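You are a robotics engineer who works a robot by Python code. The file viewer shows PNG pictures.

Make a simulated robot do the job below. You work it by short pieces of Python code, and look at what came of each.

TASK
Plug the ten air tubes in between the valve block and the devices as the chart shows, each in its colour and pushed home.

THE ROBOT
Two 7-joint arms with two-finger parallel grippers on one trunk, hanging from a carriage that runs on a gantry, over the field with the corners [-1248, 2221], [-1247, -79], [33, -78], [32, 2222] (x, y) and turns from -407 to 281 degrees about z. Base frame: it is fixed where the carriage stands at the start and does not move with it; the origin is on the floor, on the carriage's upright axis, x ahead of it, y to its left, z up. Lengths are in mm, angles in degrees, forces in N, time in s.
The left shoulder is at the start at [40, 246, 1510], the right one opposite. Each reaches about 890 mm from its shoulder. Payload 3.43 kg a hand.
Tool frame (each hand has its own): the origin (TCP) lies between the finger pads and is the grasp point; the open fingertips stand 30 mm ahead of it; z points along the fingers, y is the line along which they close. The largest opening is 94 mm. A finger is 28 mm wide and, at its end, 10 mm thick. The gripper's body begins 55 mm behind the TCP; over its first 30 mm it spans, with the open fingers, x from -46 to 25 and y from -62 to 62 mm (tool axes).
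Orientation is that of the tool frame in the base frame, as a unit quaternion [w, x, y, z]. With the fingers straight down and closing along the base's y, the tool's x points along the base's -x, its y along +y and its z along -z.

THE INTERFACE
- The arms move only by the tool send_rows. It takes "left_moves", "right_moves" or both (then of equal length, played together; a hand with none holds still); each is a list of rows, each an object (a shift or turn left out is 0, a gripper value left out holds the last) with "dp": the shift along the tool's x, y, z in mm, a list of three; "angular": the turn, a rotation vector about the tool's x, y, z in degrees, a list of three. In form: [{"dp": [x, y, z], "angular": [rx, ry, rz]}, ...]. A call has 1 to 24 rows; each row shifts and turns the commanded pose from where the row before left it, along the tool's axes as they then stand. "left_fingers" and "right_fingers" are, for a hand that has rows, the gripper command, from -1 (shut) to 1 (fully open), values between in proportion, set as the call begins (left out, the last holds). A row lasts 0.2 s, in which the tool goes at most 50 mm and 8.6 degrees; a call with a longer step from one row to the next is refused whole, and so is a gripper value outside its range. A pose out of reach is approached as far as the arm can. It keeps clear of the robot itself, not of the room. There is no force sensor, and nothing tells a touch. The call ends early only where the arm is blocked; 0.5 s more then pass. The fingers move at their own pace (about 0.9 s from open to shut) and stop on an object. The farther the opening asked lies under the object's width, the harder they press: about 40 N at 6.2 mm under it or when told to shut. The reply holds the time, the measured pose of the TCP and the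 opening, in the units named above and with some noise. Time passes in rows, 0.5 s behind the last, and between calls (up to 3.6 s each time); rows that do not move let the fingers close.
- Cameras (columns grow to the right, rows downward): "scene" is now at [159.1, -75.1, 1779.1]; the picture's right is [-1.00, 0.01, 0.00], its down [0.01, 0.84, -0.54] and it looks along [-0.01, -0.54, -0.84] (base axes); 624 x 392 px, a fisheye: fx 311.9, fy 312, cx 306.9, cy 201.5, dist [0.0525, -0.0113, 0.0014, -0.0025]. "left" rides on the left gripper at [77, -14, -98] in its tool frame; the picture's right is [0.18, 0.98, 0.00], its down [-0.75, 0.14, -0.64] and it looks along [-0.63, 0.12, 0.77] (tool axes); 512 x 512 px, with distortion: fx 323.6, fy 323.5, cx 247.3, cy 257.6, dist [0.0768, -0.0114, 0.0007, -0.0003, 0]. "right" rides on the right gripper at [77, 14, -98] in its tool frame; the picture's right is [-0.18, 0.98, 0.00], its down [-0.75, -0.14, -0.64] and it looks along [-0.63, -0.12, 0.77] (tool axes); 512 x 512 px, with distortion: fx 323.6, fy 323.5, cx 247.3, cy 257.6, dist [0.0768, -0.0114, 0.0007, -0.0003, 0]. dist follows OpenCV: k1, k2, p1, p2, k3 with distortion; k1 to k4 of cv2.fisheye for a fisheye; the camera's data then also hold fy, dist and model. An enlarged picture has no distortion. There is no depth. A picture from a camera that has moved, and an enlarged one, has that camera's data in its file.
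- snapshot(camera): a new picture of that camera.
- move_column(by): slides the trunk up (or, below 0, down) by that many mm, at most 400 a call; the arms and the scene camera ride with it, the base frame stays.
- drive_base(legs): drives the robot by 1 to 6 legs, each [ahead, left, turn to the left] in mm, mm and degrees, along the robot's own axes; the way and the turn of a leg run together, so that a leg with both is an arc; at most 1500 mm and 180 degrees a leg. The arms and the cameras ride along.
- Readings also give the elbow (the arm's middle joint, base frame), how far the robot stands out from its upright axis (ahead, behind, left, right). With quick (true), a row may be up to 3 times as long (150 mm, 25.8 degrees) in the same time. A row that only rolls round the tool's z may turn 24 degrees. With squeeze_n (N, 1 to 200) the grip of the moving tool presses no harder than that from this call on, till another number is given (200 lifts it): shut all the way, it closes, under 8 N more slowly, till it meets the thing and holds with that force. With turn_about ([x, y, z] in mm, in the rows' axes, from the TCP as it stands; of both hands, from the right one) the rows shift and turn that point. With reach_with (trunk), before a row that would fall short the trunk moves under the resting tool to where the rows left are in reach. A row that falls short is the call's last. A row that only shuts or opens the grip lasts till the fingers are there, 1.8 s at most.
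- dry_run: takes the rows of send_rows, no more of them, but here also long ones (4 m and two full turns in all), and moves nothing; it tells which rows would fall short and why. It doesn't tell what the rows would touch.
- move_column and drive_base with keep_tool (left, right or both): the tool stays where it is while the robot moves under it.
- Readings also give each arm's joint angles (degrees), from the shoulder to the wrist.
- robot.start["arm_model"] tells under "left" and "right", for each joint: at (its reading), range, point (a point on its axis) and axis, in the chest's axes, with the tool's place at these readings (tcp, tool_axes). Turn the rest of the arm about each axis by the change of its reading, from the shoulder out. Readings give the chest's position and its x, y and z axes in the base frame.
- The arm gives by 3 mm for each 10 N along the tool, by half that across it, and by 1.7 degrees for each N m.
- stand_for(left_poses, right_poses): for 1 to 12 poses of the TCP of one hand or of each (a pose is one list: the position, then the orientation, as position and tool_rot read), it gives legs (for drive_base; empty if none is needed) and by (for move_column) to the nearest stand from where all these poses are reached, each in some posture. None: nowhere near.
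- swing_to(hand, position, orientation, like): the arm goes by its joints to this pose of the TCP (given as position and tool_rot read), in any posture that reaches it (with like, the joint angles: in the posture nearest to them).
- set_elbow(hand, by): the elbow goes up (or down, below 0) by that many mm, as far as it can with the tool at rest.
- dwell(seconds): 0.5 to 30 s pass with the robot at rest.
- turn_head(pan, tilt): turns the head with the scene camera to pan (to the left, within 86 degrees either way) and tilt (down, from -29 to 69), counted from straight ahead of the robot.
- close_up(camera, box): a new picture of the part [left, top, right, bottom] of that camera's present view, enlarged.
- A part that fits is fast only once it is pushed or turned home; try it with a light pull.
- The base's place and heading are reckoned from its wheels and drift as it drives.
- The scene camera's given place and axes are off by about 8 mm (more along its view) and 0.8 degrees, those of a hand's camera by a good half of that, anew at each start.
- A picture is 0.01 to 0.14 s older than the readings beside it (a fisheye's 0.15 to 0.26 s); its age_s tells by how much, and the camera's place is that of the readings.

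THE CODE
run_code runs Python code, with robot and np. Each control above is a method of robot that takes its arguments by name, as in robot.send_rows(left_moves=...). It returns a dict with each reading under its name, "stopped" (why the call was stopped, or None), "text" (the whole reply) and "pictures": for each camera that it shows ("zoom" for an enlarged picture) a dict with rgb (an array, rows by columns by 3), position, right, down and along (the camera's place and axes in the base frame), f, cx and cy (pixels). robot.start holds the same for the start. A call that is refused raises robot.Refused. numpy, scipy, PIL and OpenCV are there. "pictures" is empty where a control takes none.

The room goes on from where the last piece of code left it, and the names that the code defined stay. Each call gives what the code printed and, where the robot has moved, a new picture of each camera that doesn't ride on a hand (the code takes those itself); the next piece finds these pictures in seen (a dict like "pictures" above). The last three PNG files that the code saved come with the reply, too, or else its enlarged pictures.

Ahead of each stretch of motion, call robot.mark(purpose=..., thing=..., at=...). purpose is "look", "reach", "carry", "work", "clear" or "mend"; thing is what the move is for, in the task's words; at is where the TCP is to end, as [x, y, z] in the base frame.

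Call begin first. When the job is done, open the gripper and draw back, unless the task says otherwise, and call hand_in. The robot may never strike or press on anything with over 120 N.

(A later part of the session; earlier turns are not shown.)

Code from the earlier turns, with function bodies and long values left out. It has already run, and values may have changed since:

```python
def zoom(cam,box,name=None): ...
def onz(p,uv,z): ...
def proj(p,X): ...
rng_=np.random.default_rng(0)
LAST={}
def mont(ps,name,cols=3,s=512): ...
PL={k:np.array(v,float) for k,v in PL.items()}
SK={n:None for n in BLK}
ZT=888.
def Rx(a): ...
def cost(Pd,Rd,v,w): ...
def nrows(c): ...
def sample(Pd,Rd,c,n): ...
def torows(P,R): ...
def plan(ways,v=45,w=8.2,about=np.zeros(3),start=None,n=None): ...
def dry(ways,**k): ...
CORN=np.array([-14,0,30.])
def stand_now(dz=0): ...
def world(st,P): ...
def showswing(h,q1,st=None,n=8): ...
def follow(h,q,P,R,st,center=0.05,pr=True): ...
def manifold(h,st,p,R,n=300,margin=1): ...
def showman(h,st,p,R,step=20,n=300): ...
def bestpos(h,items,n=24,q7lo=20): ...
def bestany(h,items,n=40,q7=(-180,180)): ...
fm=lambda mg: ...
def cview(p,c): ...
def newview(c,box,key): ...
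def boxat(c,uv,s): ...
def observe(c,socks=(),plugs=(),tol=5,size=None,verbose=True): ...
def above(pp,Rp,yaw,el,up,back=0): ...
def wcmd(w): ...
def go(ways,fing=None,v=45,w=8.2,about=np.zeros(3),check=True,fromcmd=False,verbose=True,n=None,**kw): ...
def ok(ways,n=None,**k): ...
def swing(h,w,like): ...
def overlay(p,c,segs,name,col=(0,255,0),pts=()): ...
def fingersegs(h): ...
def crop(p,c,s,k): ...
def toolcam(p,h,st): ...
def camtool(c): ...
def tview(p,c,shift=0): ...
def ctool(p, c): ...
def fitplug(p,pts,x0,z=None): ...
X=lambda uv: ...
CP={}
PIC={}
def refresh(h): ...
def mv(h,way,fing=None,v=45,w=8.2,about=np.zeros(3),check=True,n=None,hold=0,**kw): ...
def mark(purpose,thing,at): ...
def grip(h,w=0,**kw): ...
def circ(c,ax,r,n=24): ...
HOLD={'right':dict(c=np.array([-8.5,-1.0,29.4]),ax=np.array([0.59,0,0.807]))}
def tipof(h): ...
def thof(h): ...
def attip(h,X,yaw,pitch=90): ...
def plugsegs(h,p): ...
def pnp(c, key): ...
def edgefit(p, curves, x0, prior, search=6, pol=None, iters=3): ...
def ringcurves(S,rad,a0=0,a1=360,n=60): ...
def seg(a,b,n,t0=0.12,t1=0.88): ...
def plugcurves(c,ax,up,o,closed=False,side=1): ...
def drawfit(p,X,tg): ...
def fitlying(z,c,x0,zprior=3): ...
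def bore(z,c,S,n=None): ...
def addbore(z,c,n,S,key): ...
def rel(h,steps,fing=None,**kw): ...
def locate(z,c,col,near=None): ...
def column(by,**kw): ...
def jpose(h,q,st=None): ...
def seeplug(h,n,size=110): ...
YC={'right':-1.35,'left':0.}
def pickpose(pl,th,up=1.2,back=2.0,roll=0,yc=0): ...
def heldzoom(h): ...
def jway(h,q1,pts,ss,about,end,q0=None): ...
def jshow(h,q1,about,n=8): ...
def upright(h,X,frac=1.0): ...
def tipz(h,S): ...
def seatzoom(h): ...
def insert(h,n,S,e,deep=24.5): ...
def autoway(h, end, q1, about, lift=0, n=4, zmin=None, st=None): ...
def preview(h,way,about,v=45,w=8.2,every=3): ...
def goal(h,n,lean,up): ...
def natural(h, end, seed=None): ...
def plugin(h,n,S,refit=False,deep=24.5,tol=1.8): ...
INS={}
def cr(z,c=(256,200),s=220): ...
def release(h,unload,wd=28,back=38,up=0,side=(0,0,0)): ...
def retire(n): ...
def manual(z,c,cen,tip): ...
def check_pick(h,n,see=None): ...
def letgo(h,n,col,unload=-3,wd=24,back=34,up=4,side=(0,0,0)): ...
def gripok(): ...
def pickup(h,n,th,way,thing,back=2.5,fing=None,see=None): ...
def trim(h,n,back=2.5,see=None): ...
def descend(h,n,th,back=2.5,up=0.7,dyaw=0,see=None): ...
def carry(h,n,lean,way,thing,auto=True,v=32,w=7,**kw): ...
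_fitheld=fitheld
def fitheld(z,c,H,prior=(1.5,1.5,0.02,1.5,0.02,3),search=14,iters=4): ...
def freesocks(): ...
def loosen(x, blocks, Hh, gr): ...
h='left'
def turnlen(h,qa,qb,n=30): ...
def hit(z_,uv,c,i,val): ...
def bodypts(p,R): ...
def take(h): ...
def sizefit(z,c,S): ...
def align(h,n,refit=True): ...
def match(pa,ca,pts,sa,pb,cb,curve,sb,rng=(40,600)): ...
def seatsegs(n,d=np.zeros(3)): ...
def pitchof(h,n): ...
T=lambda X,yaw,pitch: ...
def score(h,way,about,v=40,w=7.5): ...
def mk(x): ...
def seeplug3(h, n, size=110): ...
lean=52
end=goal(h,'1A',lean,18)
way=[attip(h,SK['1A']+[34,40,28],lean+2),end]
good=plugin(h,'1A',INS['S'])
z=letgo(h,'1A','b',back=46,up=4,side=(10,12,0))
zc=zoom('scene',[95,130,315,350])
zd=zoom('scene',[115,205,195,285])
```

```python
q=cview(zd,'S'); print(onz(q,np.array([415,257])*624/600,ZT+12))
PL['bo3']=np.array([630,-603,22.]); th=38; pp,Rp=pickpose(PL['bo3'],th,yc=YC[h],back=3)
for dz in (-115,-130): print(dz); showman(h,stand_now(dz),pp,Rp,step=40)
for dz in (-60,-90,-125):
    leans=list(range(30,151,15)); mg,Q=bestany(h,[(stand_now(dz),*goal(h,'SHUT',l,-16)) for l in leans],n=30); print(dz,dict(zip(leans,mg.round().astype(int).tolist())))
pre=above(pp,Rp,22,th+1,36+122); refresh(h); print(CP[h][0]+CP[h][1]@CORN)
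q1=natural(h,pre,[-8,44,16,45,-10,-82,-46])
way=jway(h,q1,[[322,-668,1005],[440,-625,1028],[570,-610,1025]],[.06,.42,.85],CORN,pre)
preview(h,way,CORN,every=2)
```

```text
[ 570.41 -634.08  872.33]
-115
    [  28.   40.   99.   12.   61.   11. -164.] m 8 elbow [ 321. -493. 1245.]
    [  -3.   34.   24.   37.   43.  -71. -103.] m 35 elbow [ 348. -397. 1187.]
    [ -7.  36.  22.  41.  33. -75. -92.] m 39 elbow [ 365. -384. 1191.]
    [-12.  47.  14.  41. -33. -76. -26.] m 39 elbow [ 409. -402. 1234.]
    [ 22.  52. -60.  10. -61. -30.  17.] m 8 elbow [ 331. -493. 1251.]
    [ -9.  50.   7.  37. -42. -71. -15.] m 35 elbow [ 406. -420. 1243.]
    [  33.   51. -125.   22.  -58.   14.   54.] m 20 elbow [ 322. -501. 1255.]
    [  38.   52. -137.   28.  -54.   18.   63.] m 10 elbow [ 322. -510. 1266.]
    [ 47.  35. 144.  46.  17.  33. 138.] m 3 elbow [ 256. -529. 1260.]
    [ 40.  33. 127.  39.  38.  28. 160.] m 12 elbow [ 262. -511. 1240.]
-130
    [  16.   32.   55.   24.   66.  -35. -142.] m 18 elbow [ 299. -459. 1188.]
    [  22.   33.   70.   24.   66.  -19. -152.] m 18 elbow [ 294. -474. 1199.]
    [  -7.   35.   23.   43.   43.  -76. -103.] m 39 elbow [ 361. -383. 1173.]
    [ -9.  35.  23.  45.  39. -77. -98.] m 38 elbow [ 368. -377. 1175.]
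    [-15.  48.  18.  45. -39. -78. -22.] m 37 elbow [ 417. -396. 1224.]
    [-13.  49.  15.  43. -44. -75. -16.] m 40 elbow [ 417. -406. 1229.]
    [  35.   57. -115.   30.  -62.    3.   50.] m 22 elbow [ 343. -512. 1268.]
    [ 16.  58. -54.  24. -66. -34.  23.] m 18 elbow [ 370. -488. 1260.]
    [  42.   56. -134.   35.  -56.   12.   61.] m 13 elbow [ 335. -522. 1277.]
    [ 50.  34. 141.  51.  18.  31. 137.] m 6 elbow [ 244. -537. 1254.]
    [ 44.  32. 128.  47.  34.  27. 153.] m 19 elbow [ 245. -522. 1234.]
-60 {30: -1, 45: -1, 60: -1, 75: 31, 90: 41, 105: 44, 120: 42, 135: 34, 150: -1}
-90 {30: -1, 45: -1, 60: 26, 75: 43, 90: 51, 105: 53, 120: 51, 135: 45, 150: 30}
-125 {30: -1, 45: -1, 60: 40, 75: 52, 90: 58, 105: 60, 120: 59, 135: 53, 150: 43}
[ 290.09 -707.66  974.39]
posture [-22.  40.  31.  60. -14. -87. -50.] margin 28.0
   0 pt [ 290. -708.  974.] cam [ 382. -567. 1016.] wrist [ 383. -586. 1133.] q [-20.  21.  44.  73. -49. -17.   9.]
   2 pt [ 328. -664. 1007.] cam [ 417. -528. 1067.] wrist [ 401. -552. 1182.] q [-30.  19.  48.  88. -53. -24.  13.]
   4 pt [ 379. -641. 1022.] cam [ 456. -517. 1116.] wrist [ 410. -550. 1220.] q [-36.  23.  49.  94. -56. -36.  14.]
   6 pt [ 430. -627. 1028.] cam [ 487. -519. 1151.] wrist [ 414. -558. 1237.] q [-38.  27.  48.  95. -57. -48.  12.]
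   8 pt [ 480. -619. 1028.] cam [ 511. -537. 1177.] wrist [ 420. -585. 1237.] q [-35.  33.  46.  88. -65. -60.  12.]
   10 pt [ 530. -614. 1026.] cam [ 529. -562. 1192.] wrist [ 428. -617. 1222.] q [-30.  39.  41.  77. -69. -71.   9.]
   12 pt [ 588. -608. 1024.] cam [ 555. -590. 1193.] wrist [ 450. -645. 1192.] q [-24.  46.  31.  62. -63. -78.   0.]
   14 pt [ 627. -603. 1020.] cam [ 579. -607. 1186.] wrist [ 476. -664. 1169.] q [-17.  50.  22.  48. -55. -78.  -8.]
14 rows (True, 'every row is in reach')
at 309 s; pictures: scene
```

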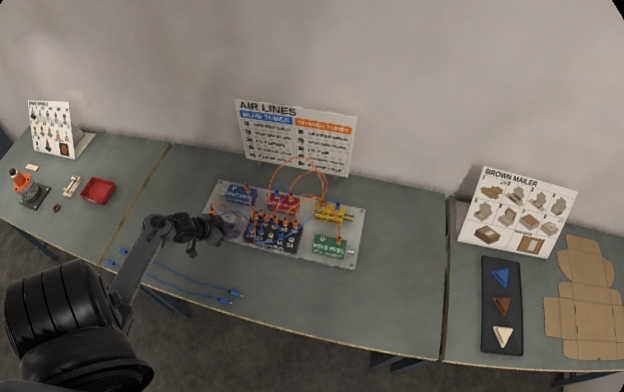

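```python
mark('reach','blue tube 1A - GRIPPER SHUT, free plug',pp)
r=mv(h,way,about=CORN)
q=cview(PIC[h],'L'); zh=zoom(h,boxat('L',proj(q,np.r_[PL['bo3'][:2],ZT+7])[0],130)); print(locate(zh,'L','b',near=PL['bo3']))
mont([PIC[h],zh],'a.png',cols=2)
```

```text
left 14 rows t=312.7 err [-0.  -1.1 -0. ] [ 0.16  0.42 -0.36] cam-read [-2.1 -0.9  0.5] w 24.5 q [-14, 54, 14, 44, -61, -72, -1]
[(array([ 629.69, -605.56,   15.04]), np.float64(8.08), array([67., 50.]))]
at 313 s; pictures: scene, a.png
```

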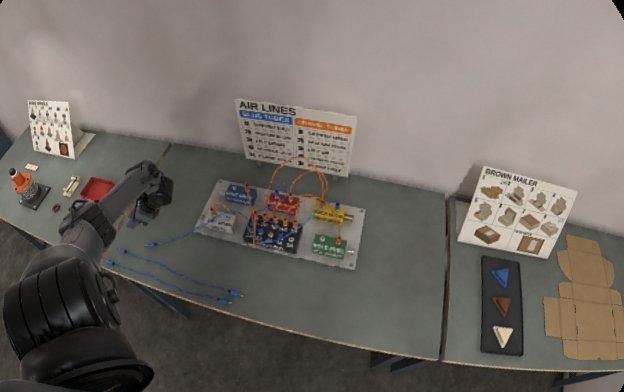

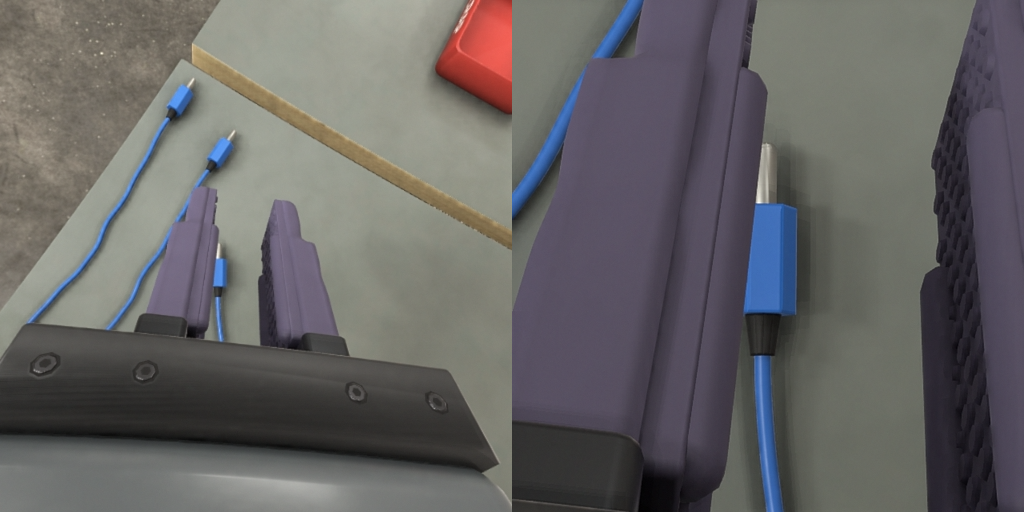

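```python
zd=zoom('scene',[125,220,180,275]); o_=locate(zd,'S','b',near=PL['bo3'])[0]; print(o_); PL['bo3']=o_[0]
column(-122)
pl_,cc,z,im=seeplug3(h,'bo3'); pitchof(h,'bo3'); mont([PIC[h],im],'a.png',cols=2)
```

```text
(array([ 630.5 , -601.43,   29.08]), np.float64(0.45), array([153.,  47.]))
column t 314.8 [29.4, -75.7, 1452.8] None
bo3 at [ 628.9 -602.4] yaw 28.8 z edge 868.1 fit 0.67
bo3 at [ 628.9 -602.4] yaw 28.8 z edge 867.9 fit 0.7
z,pitch [([867.8, -0.2], 0.69), ([867.8, 2.7], 0.65), ([867.7, 6.7], 0.62)]
at 315 s; pictures: scene, a.png
```

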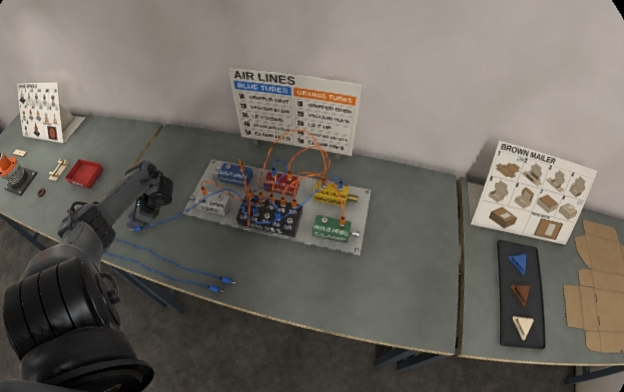

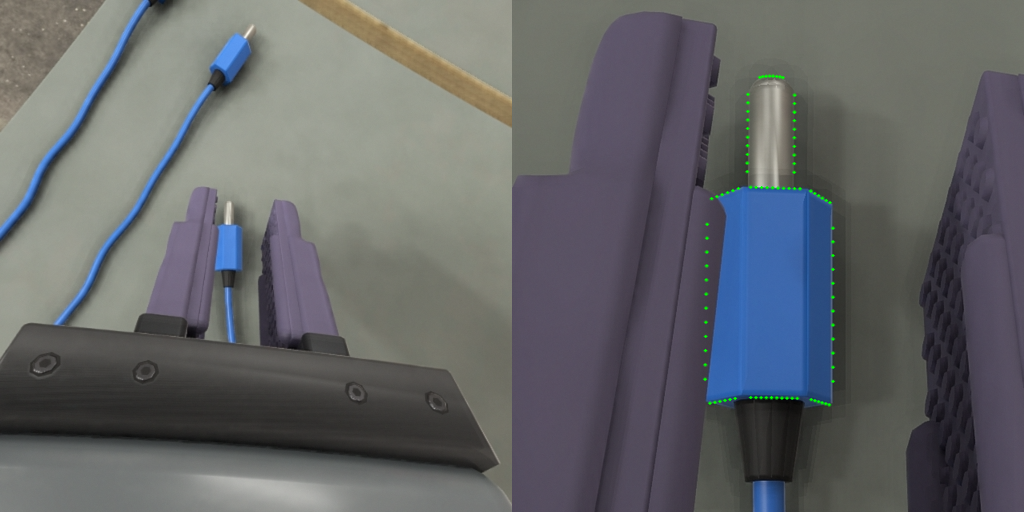

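```python
o=descend(h,'bo3',th,back=3.0,up=0.4,see=seeplug3)
ims=list(o); g=gripok(); print(INS['d'],g)
if g: ims.append(take(h))
mont(ims+[PIC[h]],'a.png',cols=4,s=420); zc=zoom('scene',[165,140,305,280],'b.png'); print(SK['UP'])
```

```text
bo3 at [ 628.9 -602.4] yaw 28.9 z edge 868.2 fit 0.66
left 6 rows t=316.1 err [-0.3 -0.6  1.4] [ 0.13 -0.19  0.14] cam-read [-0.6 -0.6  0. ] w 24.5 q [0, 51, 6, 26, -42, -72, -16]
bo3 at [ 629.9 -602.8] yaw 28.7 z edge 867.4 fit 0.92
corner vs plug: along -4.2 side 0.5 below axis 4.7 yaw off 0.3
(np.float64(-4.199232139384077), np.float64(0.48538354798219924), np.float64(4.726927461119658)) True
grip t 316.8 w 14.6 moved [ 1.4 -1.2 -0.7] None
held {'c': array([-8.39,  1.61, 29.52]), 'ax': array([ 0.61, -0.02,  0.79])} [-1.14  0.16 -0.    0.94  0.    1.56] 0.78 | free depth -0.77
[ 420.87 -765.72  918.9 ]
at 317 s; pictures: scene, a.png, b.png
```

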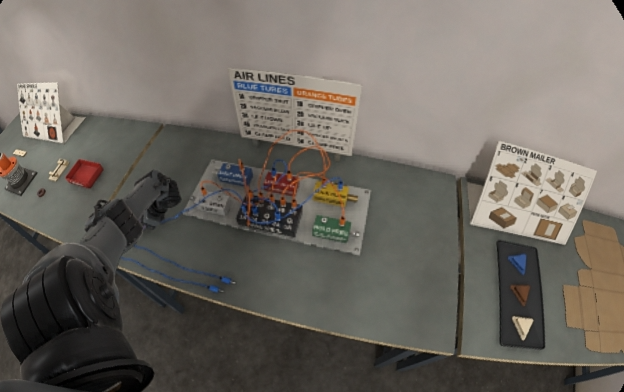

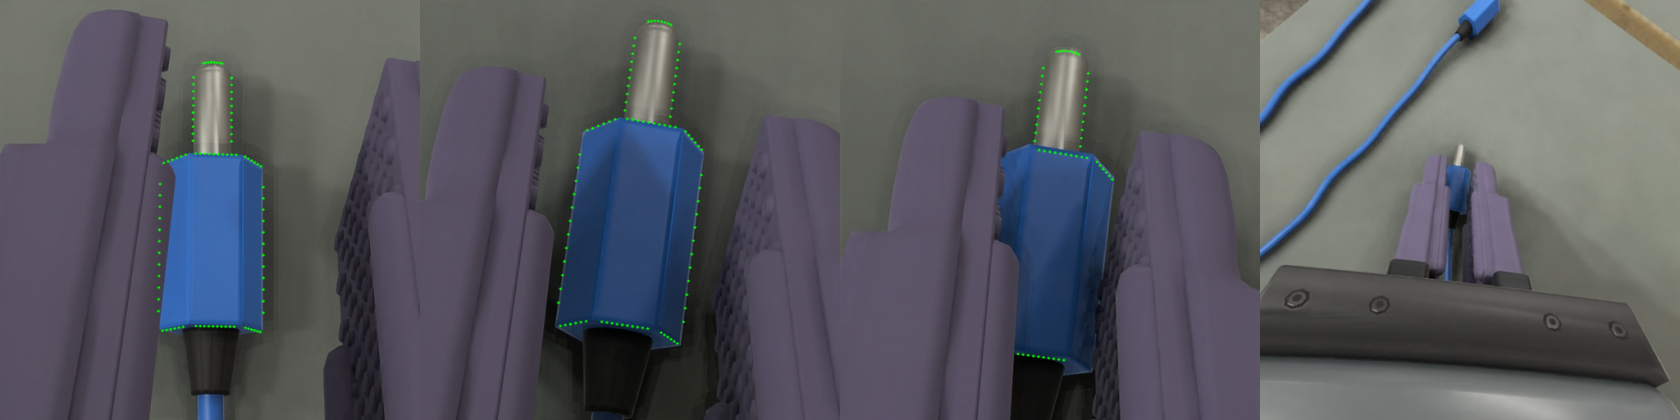

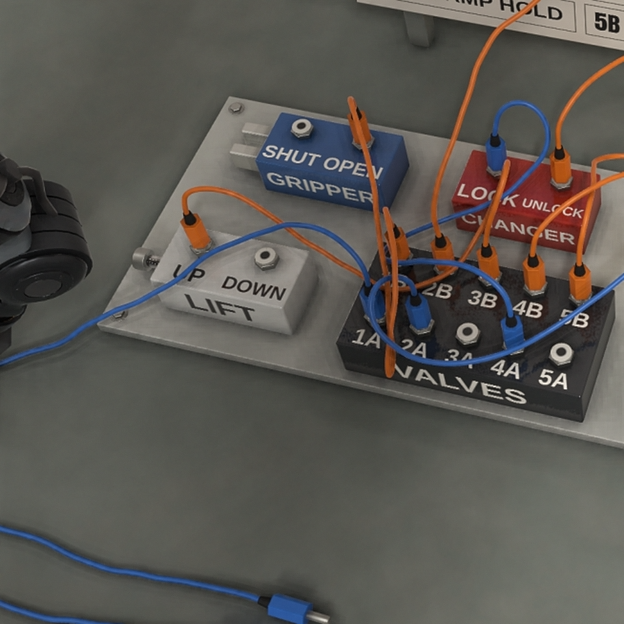

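```python
lean=103; mark('carry','blue tube 1A - GRIPPER SHUT, plug to port SHUT',goal(h,'SHUT',lean,-16)[0])
column(50); refresh(h); end=goal(h,'SHUT',lean,18); print(CP[h][0]+CP[h][1]@tipof(h))
def mk(x): return [T([590,-608,x[6]],x[3],x[0]),T([480,-635,x[7]],x[4],x[1]),T([395,-705,x[8]],x[5],x[2]),T([378,-800,1035],lean,90),T([385,-868,998],lean,90),T([390,-893,958],lean,90),end]
res=[]
for i in range(40):
    x=np.array([12,50,82,42,75,98,925,955,1015])+rng_.normal(0,1,9)*[4,8,4,5,8,3,3,8,4]; w_=mk(x); res.append((score(h,w_,tipof(h)),x,w_))
res.sort(key=lambda r:r[0][0]-25*min(r[0][1],13))
for r in res[:3]: print(np.round(r[0]),r[1].round())
way=res[0][2]; preview(h,way,tipof(h),v=40,w=7.5,every=2)
```

```text
column t 318.0 [29.7, -74.1, 1502.4] None
[ 654.95 -589.12  916.22]
[596.   7.  15.  22.] [   5.   58.   81.   39.   88.   93.  927.  938. 1013.]
[636.   5.  12.  23.] [   4.   41.   83.   36.   68.  101.  925.  957. 1017.]
[641.   5.  11.  23.] [  11.   49.   85.   37.   90.  101.  925.  966. 1017.]
   0 pt [ 655. -589.  916.] cam [ 577. -615. 1077.] wrist [ 482. -684. 1057.] q [  0.  51.   6.  26. -42. -72. -16.]
   2 pt [ 594. -607.  926.] cam [ 530. -638. 1093.] wrist [ 447. -722. 1082.] q [  7.  49.  15.  25. -48. -82. -10.]
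   4 pt [ 559. -615.  930.] cam [ 515. -626. 1105.] wrist [ 447. -723. 1117.] q [  4.  48.  31.  32. -62. -84.   8.]
   6 pt [ 538. -620.  932.] cam [ 510. -604. 1109.] wrist [ 461. -706. 1144.] q [ -1.  44.  48.  41. -72. -85.  21.]
   8 pt [ 522. -623.  933.] cam [ 505. -578. 1107.] wrist [ 476. -679. 1164.] q [ -3.  36.  64.  52. -77. -86.  26.]
   10 pt [ 503. -628.  935.] cam [ 491. -555. 1100.] wrist [ 485. -646. 1176.] q [ -1.  27.  78.  64. -76. -88.  25.]
   12 pt [ 472. -638.  941.] cam [ 459. -536. 1090.] wrist [ 471. -611. 1183.] q [  3.  17.  87.  78. -71. -86.  21.]
   14 pt [ 417. -676.  990.] cam [ 397. -545. 1113.] wrist [ 412. -597. 1219.] q [ 10.   6.  88.  95. -67. -83.  18.]
   16 pt [ 385. -743. 1026.] cam [ 349. -594. 1121.] wrist [ 367. -622. 1236.] q [  1.   6.  70. 101. -46. -71.  24.]
   18 pt [ 379. -824. 1029.] cam [ 328. -671. 1110.] wrist [ 346. -687. 1226.] q [ -2.  16.  53.  91. -24. -62.  26.]
   20 pt [ 388. -884.  978.] cam [ 337. -731. 1059.] wrist [ 355. -747. 1176.] q [  4.  25.  45.  69. -16. -51.  24.]
   22 pt [ 391. -896.  937.] cam [ 340. -742. 1018.] wrist [ 358. -759. 1134.] q [  7.  28.  42.  58. -13. -43.  22.]
22 rows (True, 'every row is in reach')
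at 318 s; pictures: scene
```

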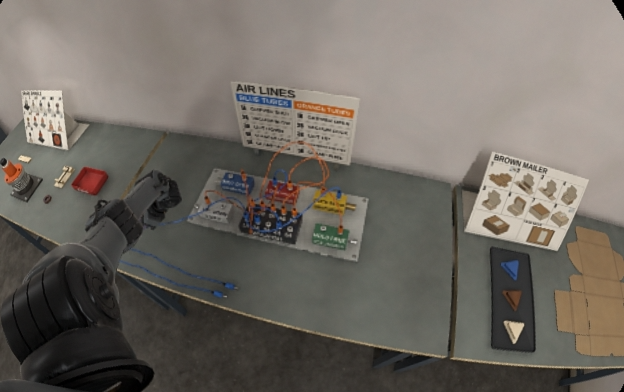

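```python
r=mv(h,way[:3],about=tipof(h),v=40,w=7.5)
zc=zoom('scene',[160,130,320,290]); mont([PIC[h],zc],'a.png',cols=2,s=750)
```

```text
left 16 rows t=321.7 err [-0.5  0.3 -0.9] [ 0.1  -0.18  0.04] cam-read [-0.6 -1.   0. ] w 14.6 q [7, 4, 82, 101, -63, -76, 23]
at 322 s; pictures: scene, a.png
```

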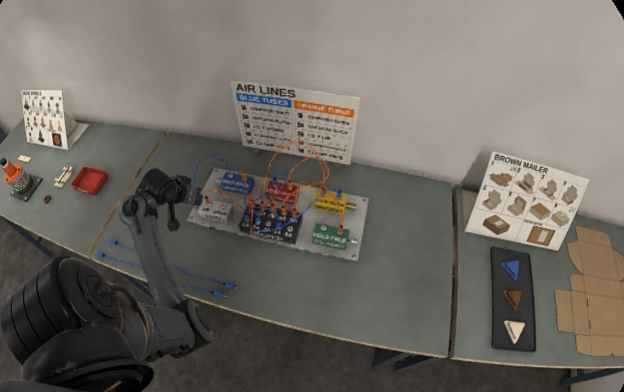

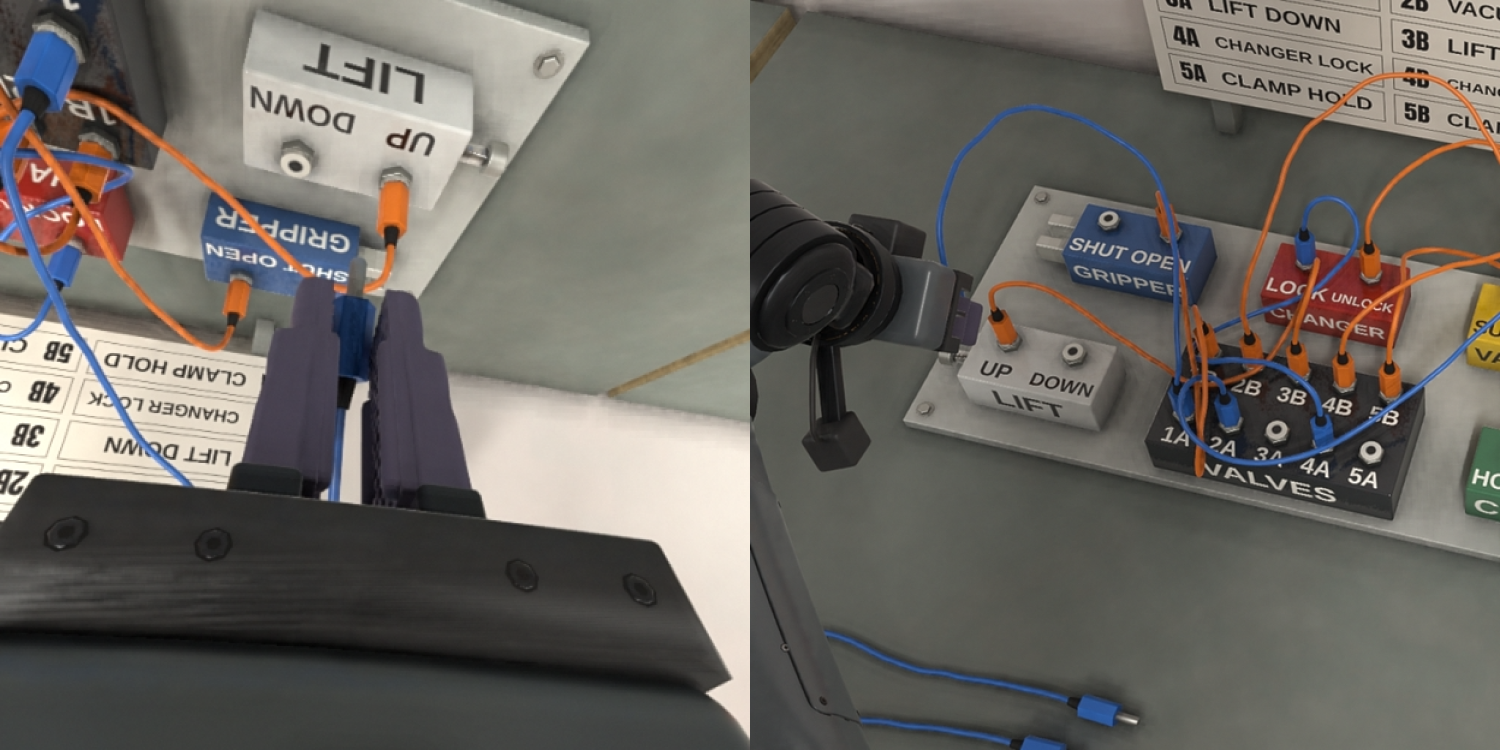

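```python
good=carry(h,'SHUT',lean,way[3:],'blue tube 1A - GRIPPER SHUT, plug to port SHUT',auto=False,v=32); zc=zoom('scene',[160,110,340,290],'b.png')
```

```text
left 9 rows t=324.4 err [-1.1 -1.8  3.2] [-0.15  0.08  0.03] cam-read [-1.3 -1.  -0. ] w 14.6 q [7, 27, 42, 58, -13, -43, 21]
held change [-0.22  0.3  -0.    0.18  0.    0.34] 0.59
Lv44 [('SHUT', [-1.0, -1.9])]
size cue [(np.float64(1.03), 1.0), (np.float64(0.75), 0.92)] -> 0.67
shift [-1.38 -0.88  0.68] [0.32 0.97 0.63] res 0.02 | tip-socket [ 0.25 -0.48 21.17] axis [-0.02 -0.01 -1.  ]
paused
at 324 s; pictures: scene, c.png, b.png
```

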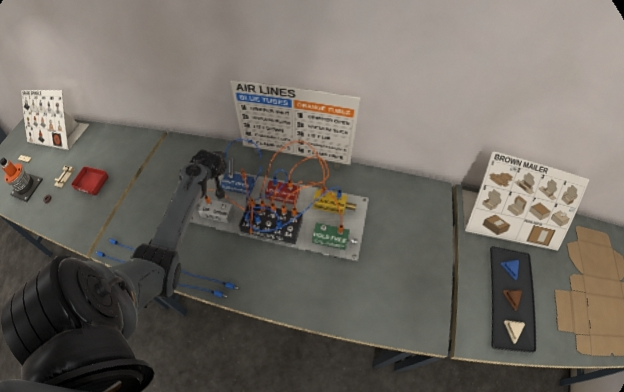

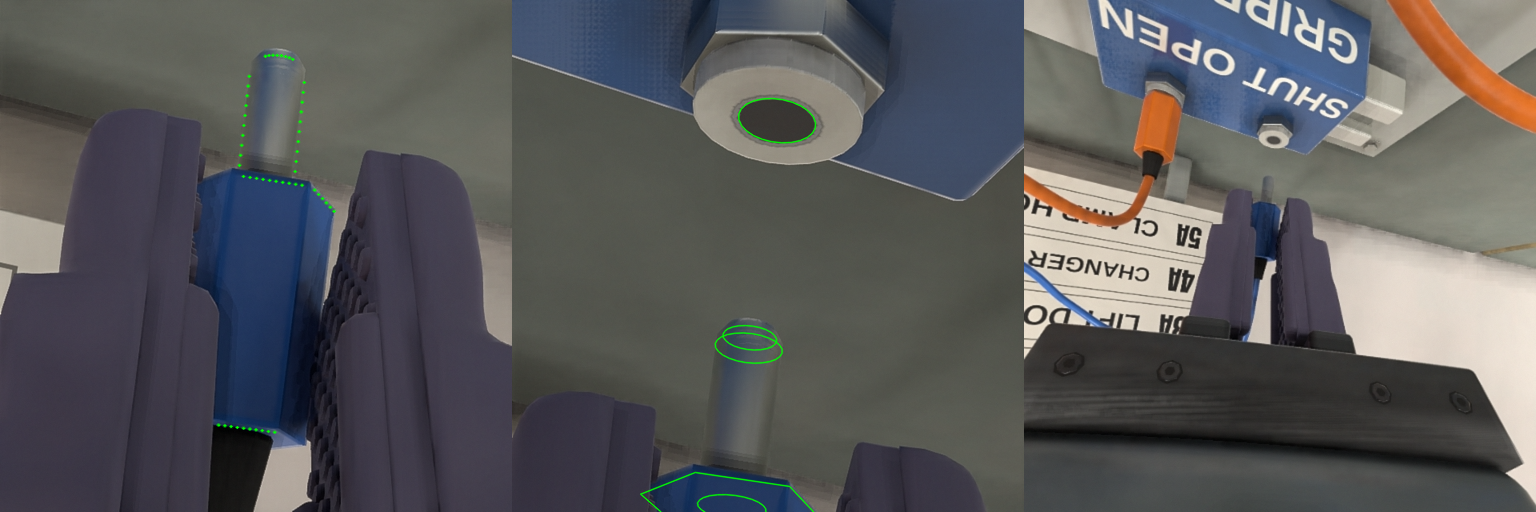

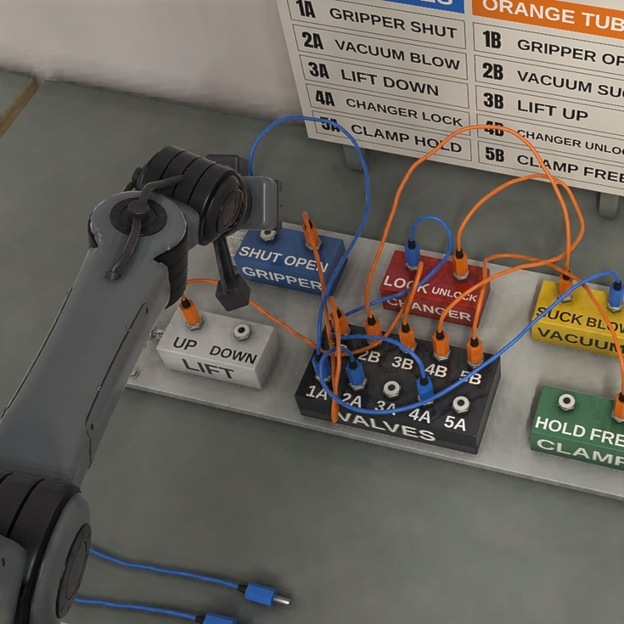

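```python
HOLD[h]['c']=HOLD[h]['c']+0.6*HOLD[h]['ax']; H2,x,fr,im=_fitheld(heldzoom(h),'L',HOLD[h],(1.5,1.5,0.02,1.5,0.02,3),3,3); print(H2,x,fr)
if abs(x[0])<0.3: HOLD[h]=H2
good=plugin(h,'SHUT',INS['S']); print(good)
```

```text
{'c': array([-8.14,  1.02, 29.83]), 'ax': array([0.61, 0.02, 0.79])} [ 0.02 -0.87 -0.   -1.98  0.   -1.43] 0.6851851851851852
left 4 rows t=325.5 err [-0.6  1.9 -0.5] [-0.1  -0.04 -0.01] cam-read [-0.8  0.  -0.1] w 14.6 q [8, 27, 42, 55, -12, -40, 21]
held change [-0.61  0.79 -0.    1.93  0.    1.39] 0.63
Lv45 [('SHUT', [-1.2, -1.0])]
size cue [(np.float64(1.32), 0.85), (np.float64(0.53), 0.72)] -> 0.63
shift [-1.36 -0.55  0.23] [0.33 1.02 0.53] res 0.01 | tip-socket [-0.57  1.5   3.39] axis [ 0. -0. -1.]
t=326.8 asked [  0.6  -1.5 -10.9] cam [ 0.7 -1.7 -9.2] read [  2.2  -1.6 -10.2] rot [-0.03  0.1  -0.12] w 14.6 None
entered [ 0.02 -0.24 -5.82]
t=328.1 asked [  0.   0. -17.] cam [ 1.  -2.  -9.9] read [  0.2  -2.3 -10.4] rot [-0.85 -0.31  0.04] w 14.6 None
pushed [  1.34  -2.94 -15.3 ]
t=328.9 asked [ 0.  0. 12.] cam [-0.5  1.8 -0.8] read [-1.1  2.1  1.1] rot [1.04 0.16 0.03] w 14.6 None
pulled [  0.71  -0.23 -16.55]
True
at 329 s; pictures: scene, a.png
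```

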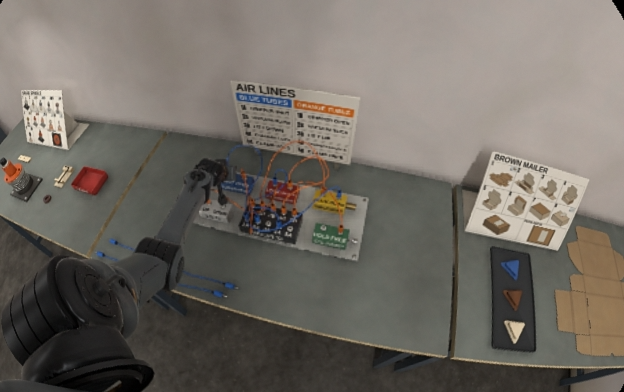

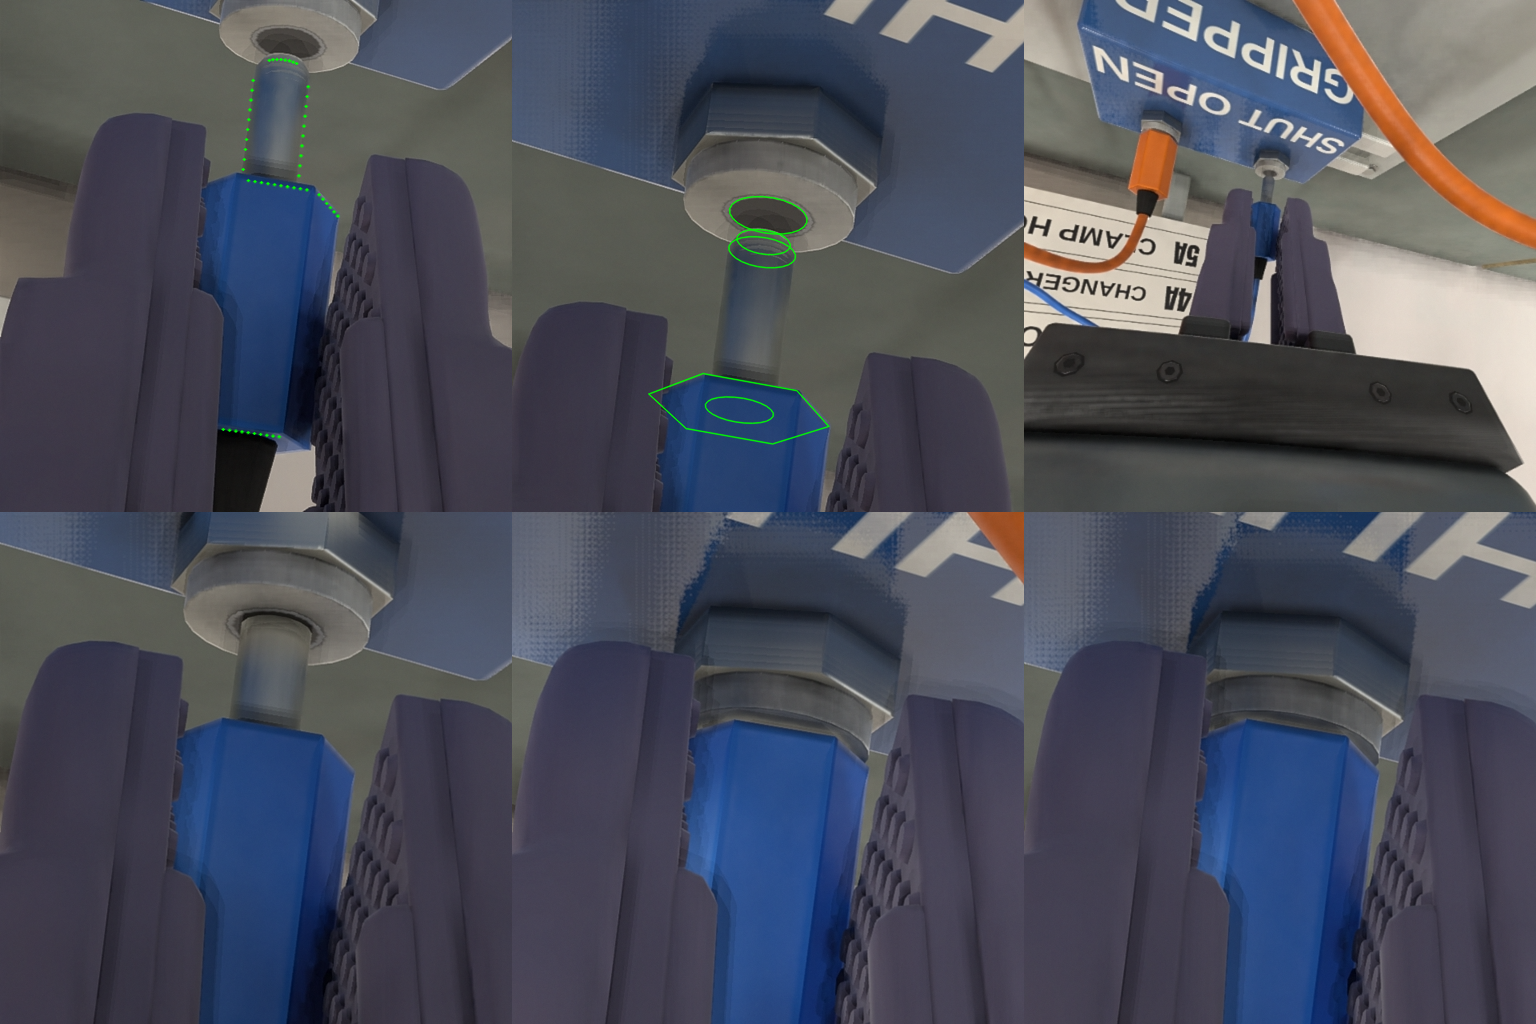

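```python
H=HOLD[h]; q=tview(PIC[h],'L'); uv=proj(q,H['c']+13*H['ax'])[0]; za=zoom(h,[uv[0]-22,uv[1]-28,uv[0]+22,uv[1]+16]); q=cview(PIC[h],'L'); uv=proj(q,SK['OPEN'])[0]; zb=zoom(h,[uv[0]-30,uv[1]-30,uv[0]+30,uv[1]+30]); mont([za,zb],'a.png',cols=2,s=750)
```

```text
at 329 s; pictures: a.png
```

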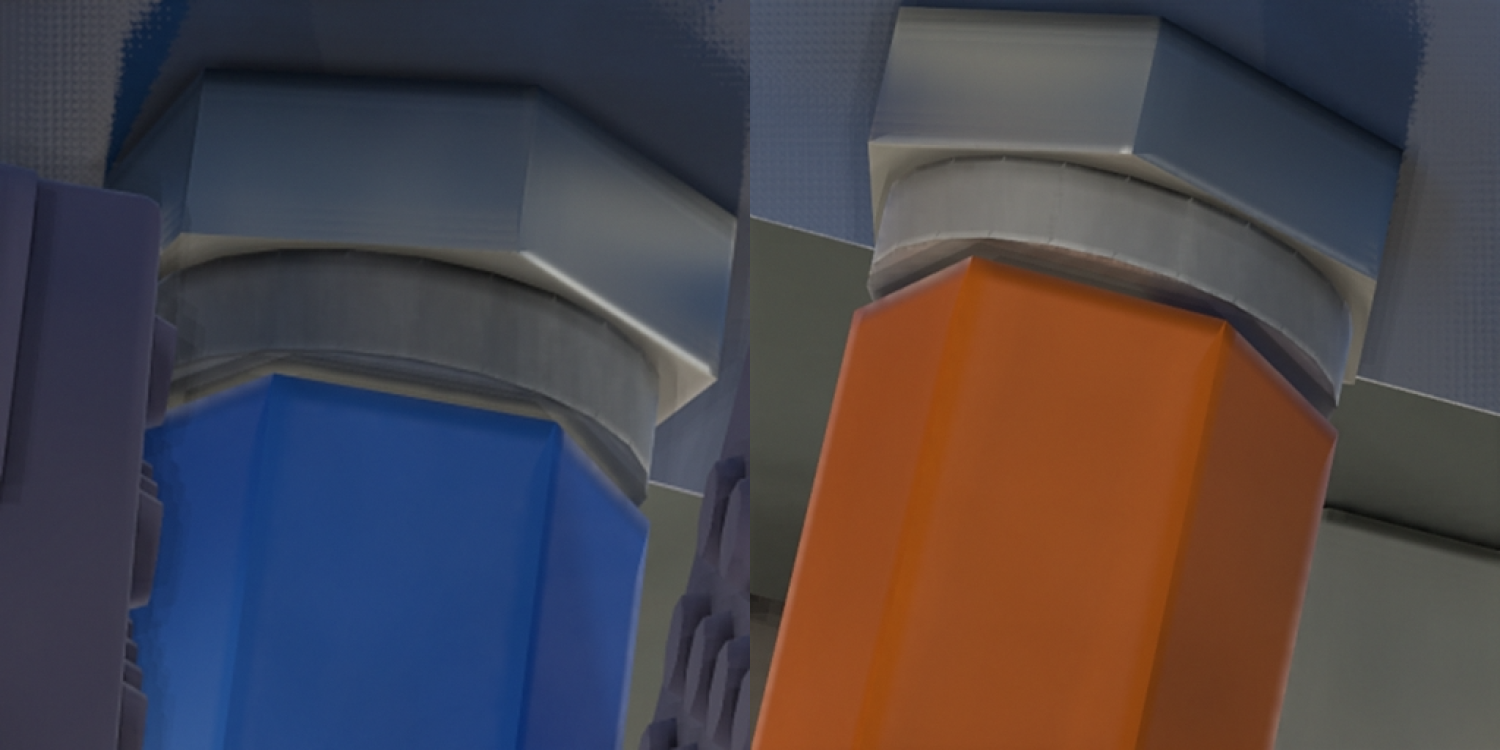

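```python
z=letgo(h,'SHUT','b',back=44,up=22,side=(0,0,0)); zc=zoom('scene',[160,110,340,290]); mont([z,PIC[h],zc],'a.png',s=600)
```

```text
released t 330.7 [-6.1 24.7 58.3] w 24.5 None
at 331 s; pictures: scene, a.png
```

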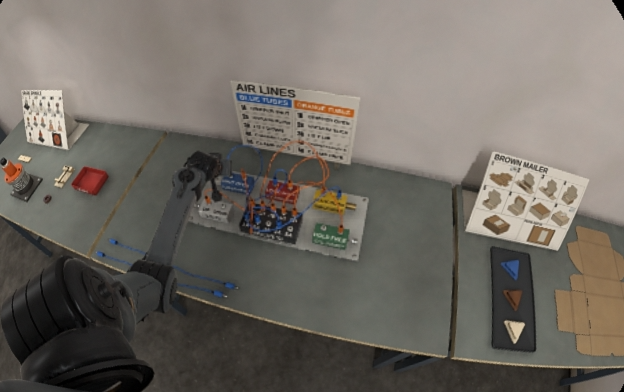

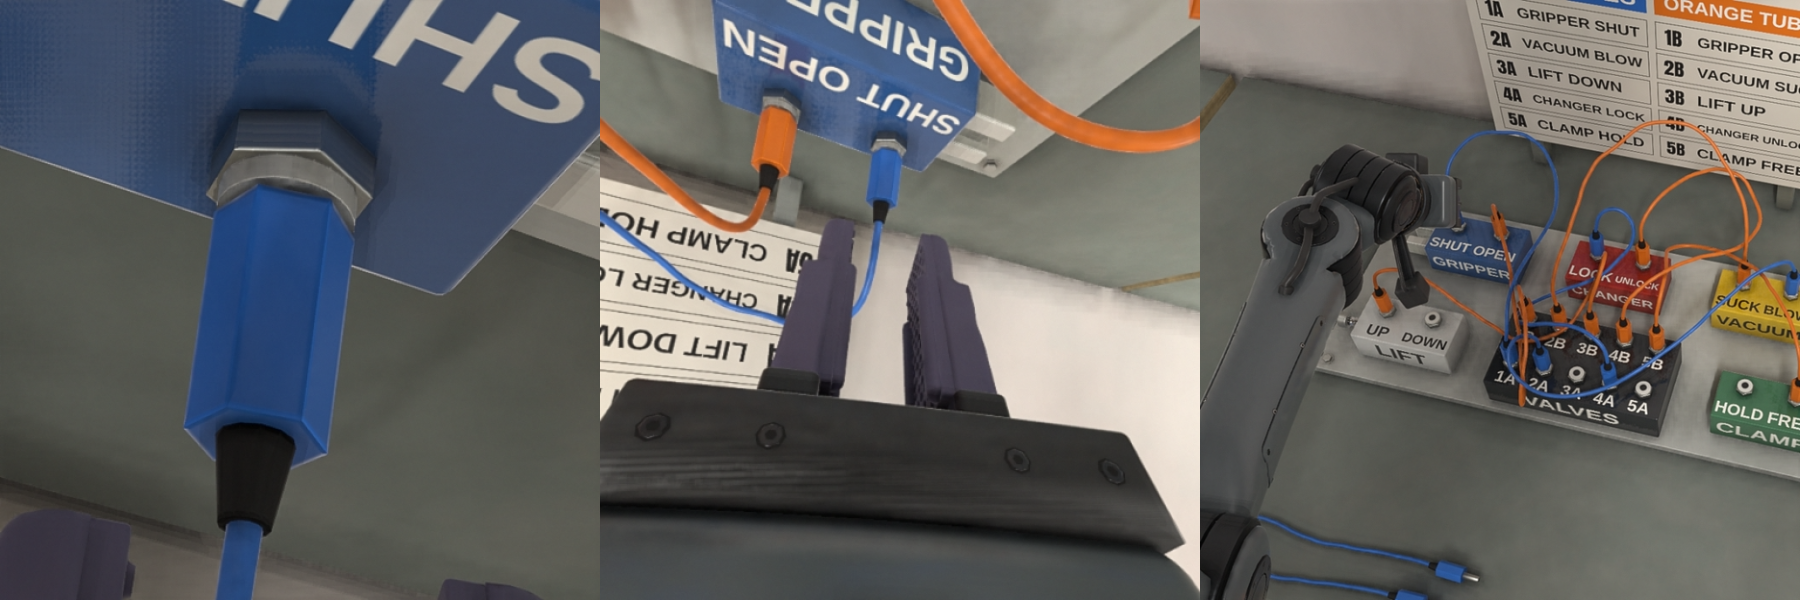

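```python
th=40; pp,Rp=pickpose(PL['bi4'],th,yc=YC[h],back=3); pre=above(pp,Rp,PL['bi4'][2],th+1,30)
mark('reach','blue tube 3A - LIFT DOWN, first plug',pp)
column(85); refresh(h); a=CP[h][0]+CP[h][1]@CORN; print(a,LAST[h+'_joint angles'])
q1=natural(h,pre,[18,4,111,57,-13,-101,35]); print(turnlen(h,np.array(LAST[h+'_joint angles']),q1))
way=jway(h,q1,[[372,-770,1068],[335,-660,1010],[285,-570,940],[263,-532,908]],[.15,.45,.78,.94],CORN,pre)
preview(h,way,CORN,every=2)
```

```text
column t 332.3 [29.4, -74.9, 1587.4] None
[ 387.15 -878.61 1076.49] [2.3, 23.5, 45.5, 69.5, -15.7, -48.8, 23.3]
posture [  19.    4.  112.   57.  -17. -101.   39.] margin 14.0
(111, 109)
   0 pt [ 387. -879. 1076.] cam [ 336. -720. 1125.] wrist [ 356. -736. 1242.] q [  2.  24.  45.  69. -16. -49.  23.]
   2 pt [ 379. -809. 1073.] cam [ 313. -662. 1137.] wrist [ 344. -682. 1250.] q [ -3.  15.  51.  84. -17. -59.  29.]
   4 pt [ 364. -737. 1058.] cam [ 284. -612. 1149.] wrist [ 336. -637. 1253.] q [ -3.   4.  58.  93. -21. -70.  36.]
   6 pt [ 346. -686. 1028.] cam [ 264. -589. 1146.] wrist [ 336. -615. 1237.] q [  2.  -2.  66.  94. -24. -78.  41.]
   8 pt [ 327. -643.  998.] cam [ 254. -575. 1140.] wrist [ 345. -598. 1213.] q [  8.  -7.  77.  92. -26. -84.  43.]
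   10 pt [ 305. -604.  968.] cam [ 255. -564. 1129.] wrist [ 361. -581. 1180.] q [ 15.  -8.  89.  87. -26. -91.  43.]
   12 pt [ 284. -569.  939.] cam [ 264. -555. 1110.] wrist [ 379. -562. 1138.] q [ 20.  -6. 100.  80. -24. -97.  42.]
   14 pt [ 265. -534.  912.] cam [ 282. -541. 1084.] wrist [ 401. -537. 1085.] q [  21.   -1.  109.   69.  -20. -101.   40.]
   16 pt [ 258. -526.  892.] cam [ 297. -541. 1060.] wrist [ 415. -531. 1046.] q [  19.    4.  112.   57.  -16. -101.   38.]
16 rows (True, 'every row is in reach')
at 332 s; pictures: scene
```

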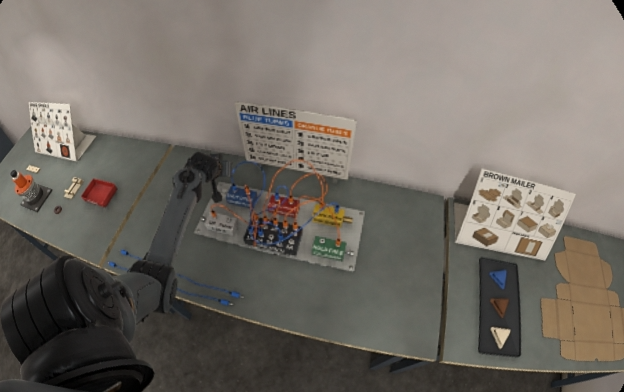

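```python
zc=zoom('scene',[170,120,310,260]); mont([PIC[h],zc],'a.png',cols=2,s=600)
```

```text
at 332 s; pictures: a.png
```

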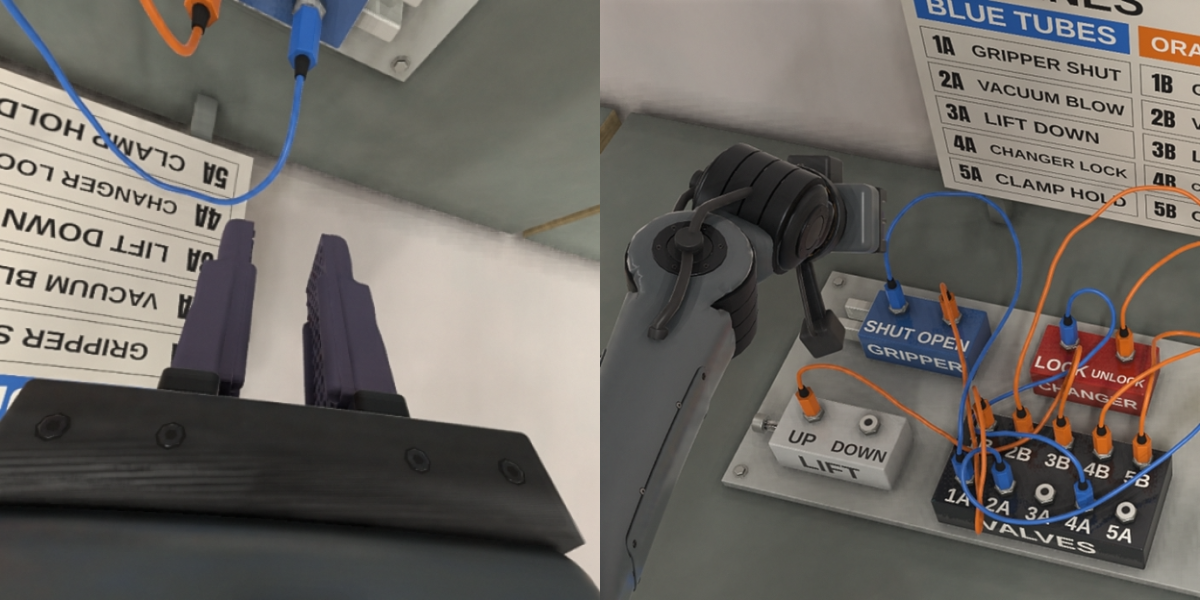

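```python
r=mv(h,way,about=CORN)
if r and not r['stopped']:
    o=descend(h,'bi4',th,back=3.0,up=0.2,see=seeplug3)
    ims=list(o); g=gripok(); print(INS['d'],g)
    if g: ims.append(take(h))
    mont(ims+[PIC[h]],'a.png',cols=4,s=420); VS=zoom('scene',[232,195,312,275],'b.png')
```

```text
left 16 rows t=335.9 err [-0.5  1.7  0.7] [-0.18  0.08 -0.23] cam-read [-1.1  0.1  0.1] w 24.5 q [19, 4, 111, 57, -12, -101, 34]
bi4 at [ 254.2 -523.7] yaw 177.9 z edge 868.1 fit 0.75
left 5 rows t=337.2 err [ 1.2 -0.4  0.1] [0.03 0.27 0.07] cam-read [ 0.3 -2.   0.4] w 24.5 q [15, 10, 111, 42, -10, -94, 33]
bi4 at [ 255.8 -524.1] yaw 178.1 z edge 868.0 fit 0.82
corner vs plug: along -2.5 side 0.0 below axis 6.5 yaw off -0.1
(np.float64(-2.4807453517031366), np.float64(0.04753735467555732), np.float64(6.47928426192891)) True
grip t 337.9 w 14.5 moved [-1.8 -0.5 -0.2] None
held {'c': array([-7.16,  1.35, 28.09]), 'ax': array([ 0.64, -0.  ,  0.77])} [ 0.43 -0.1  -0.    0.17  0.    0.33] 0.87 | free depth -0.89
at 338 s; pictures: scene, a.png, b.png
```

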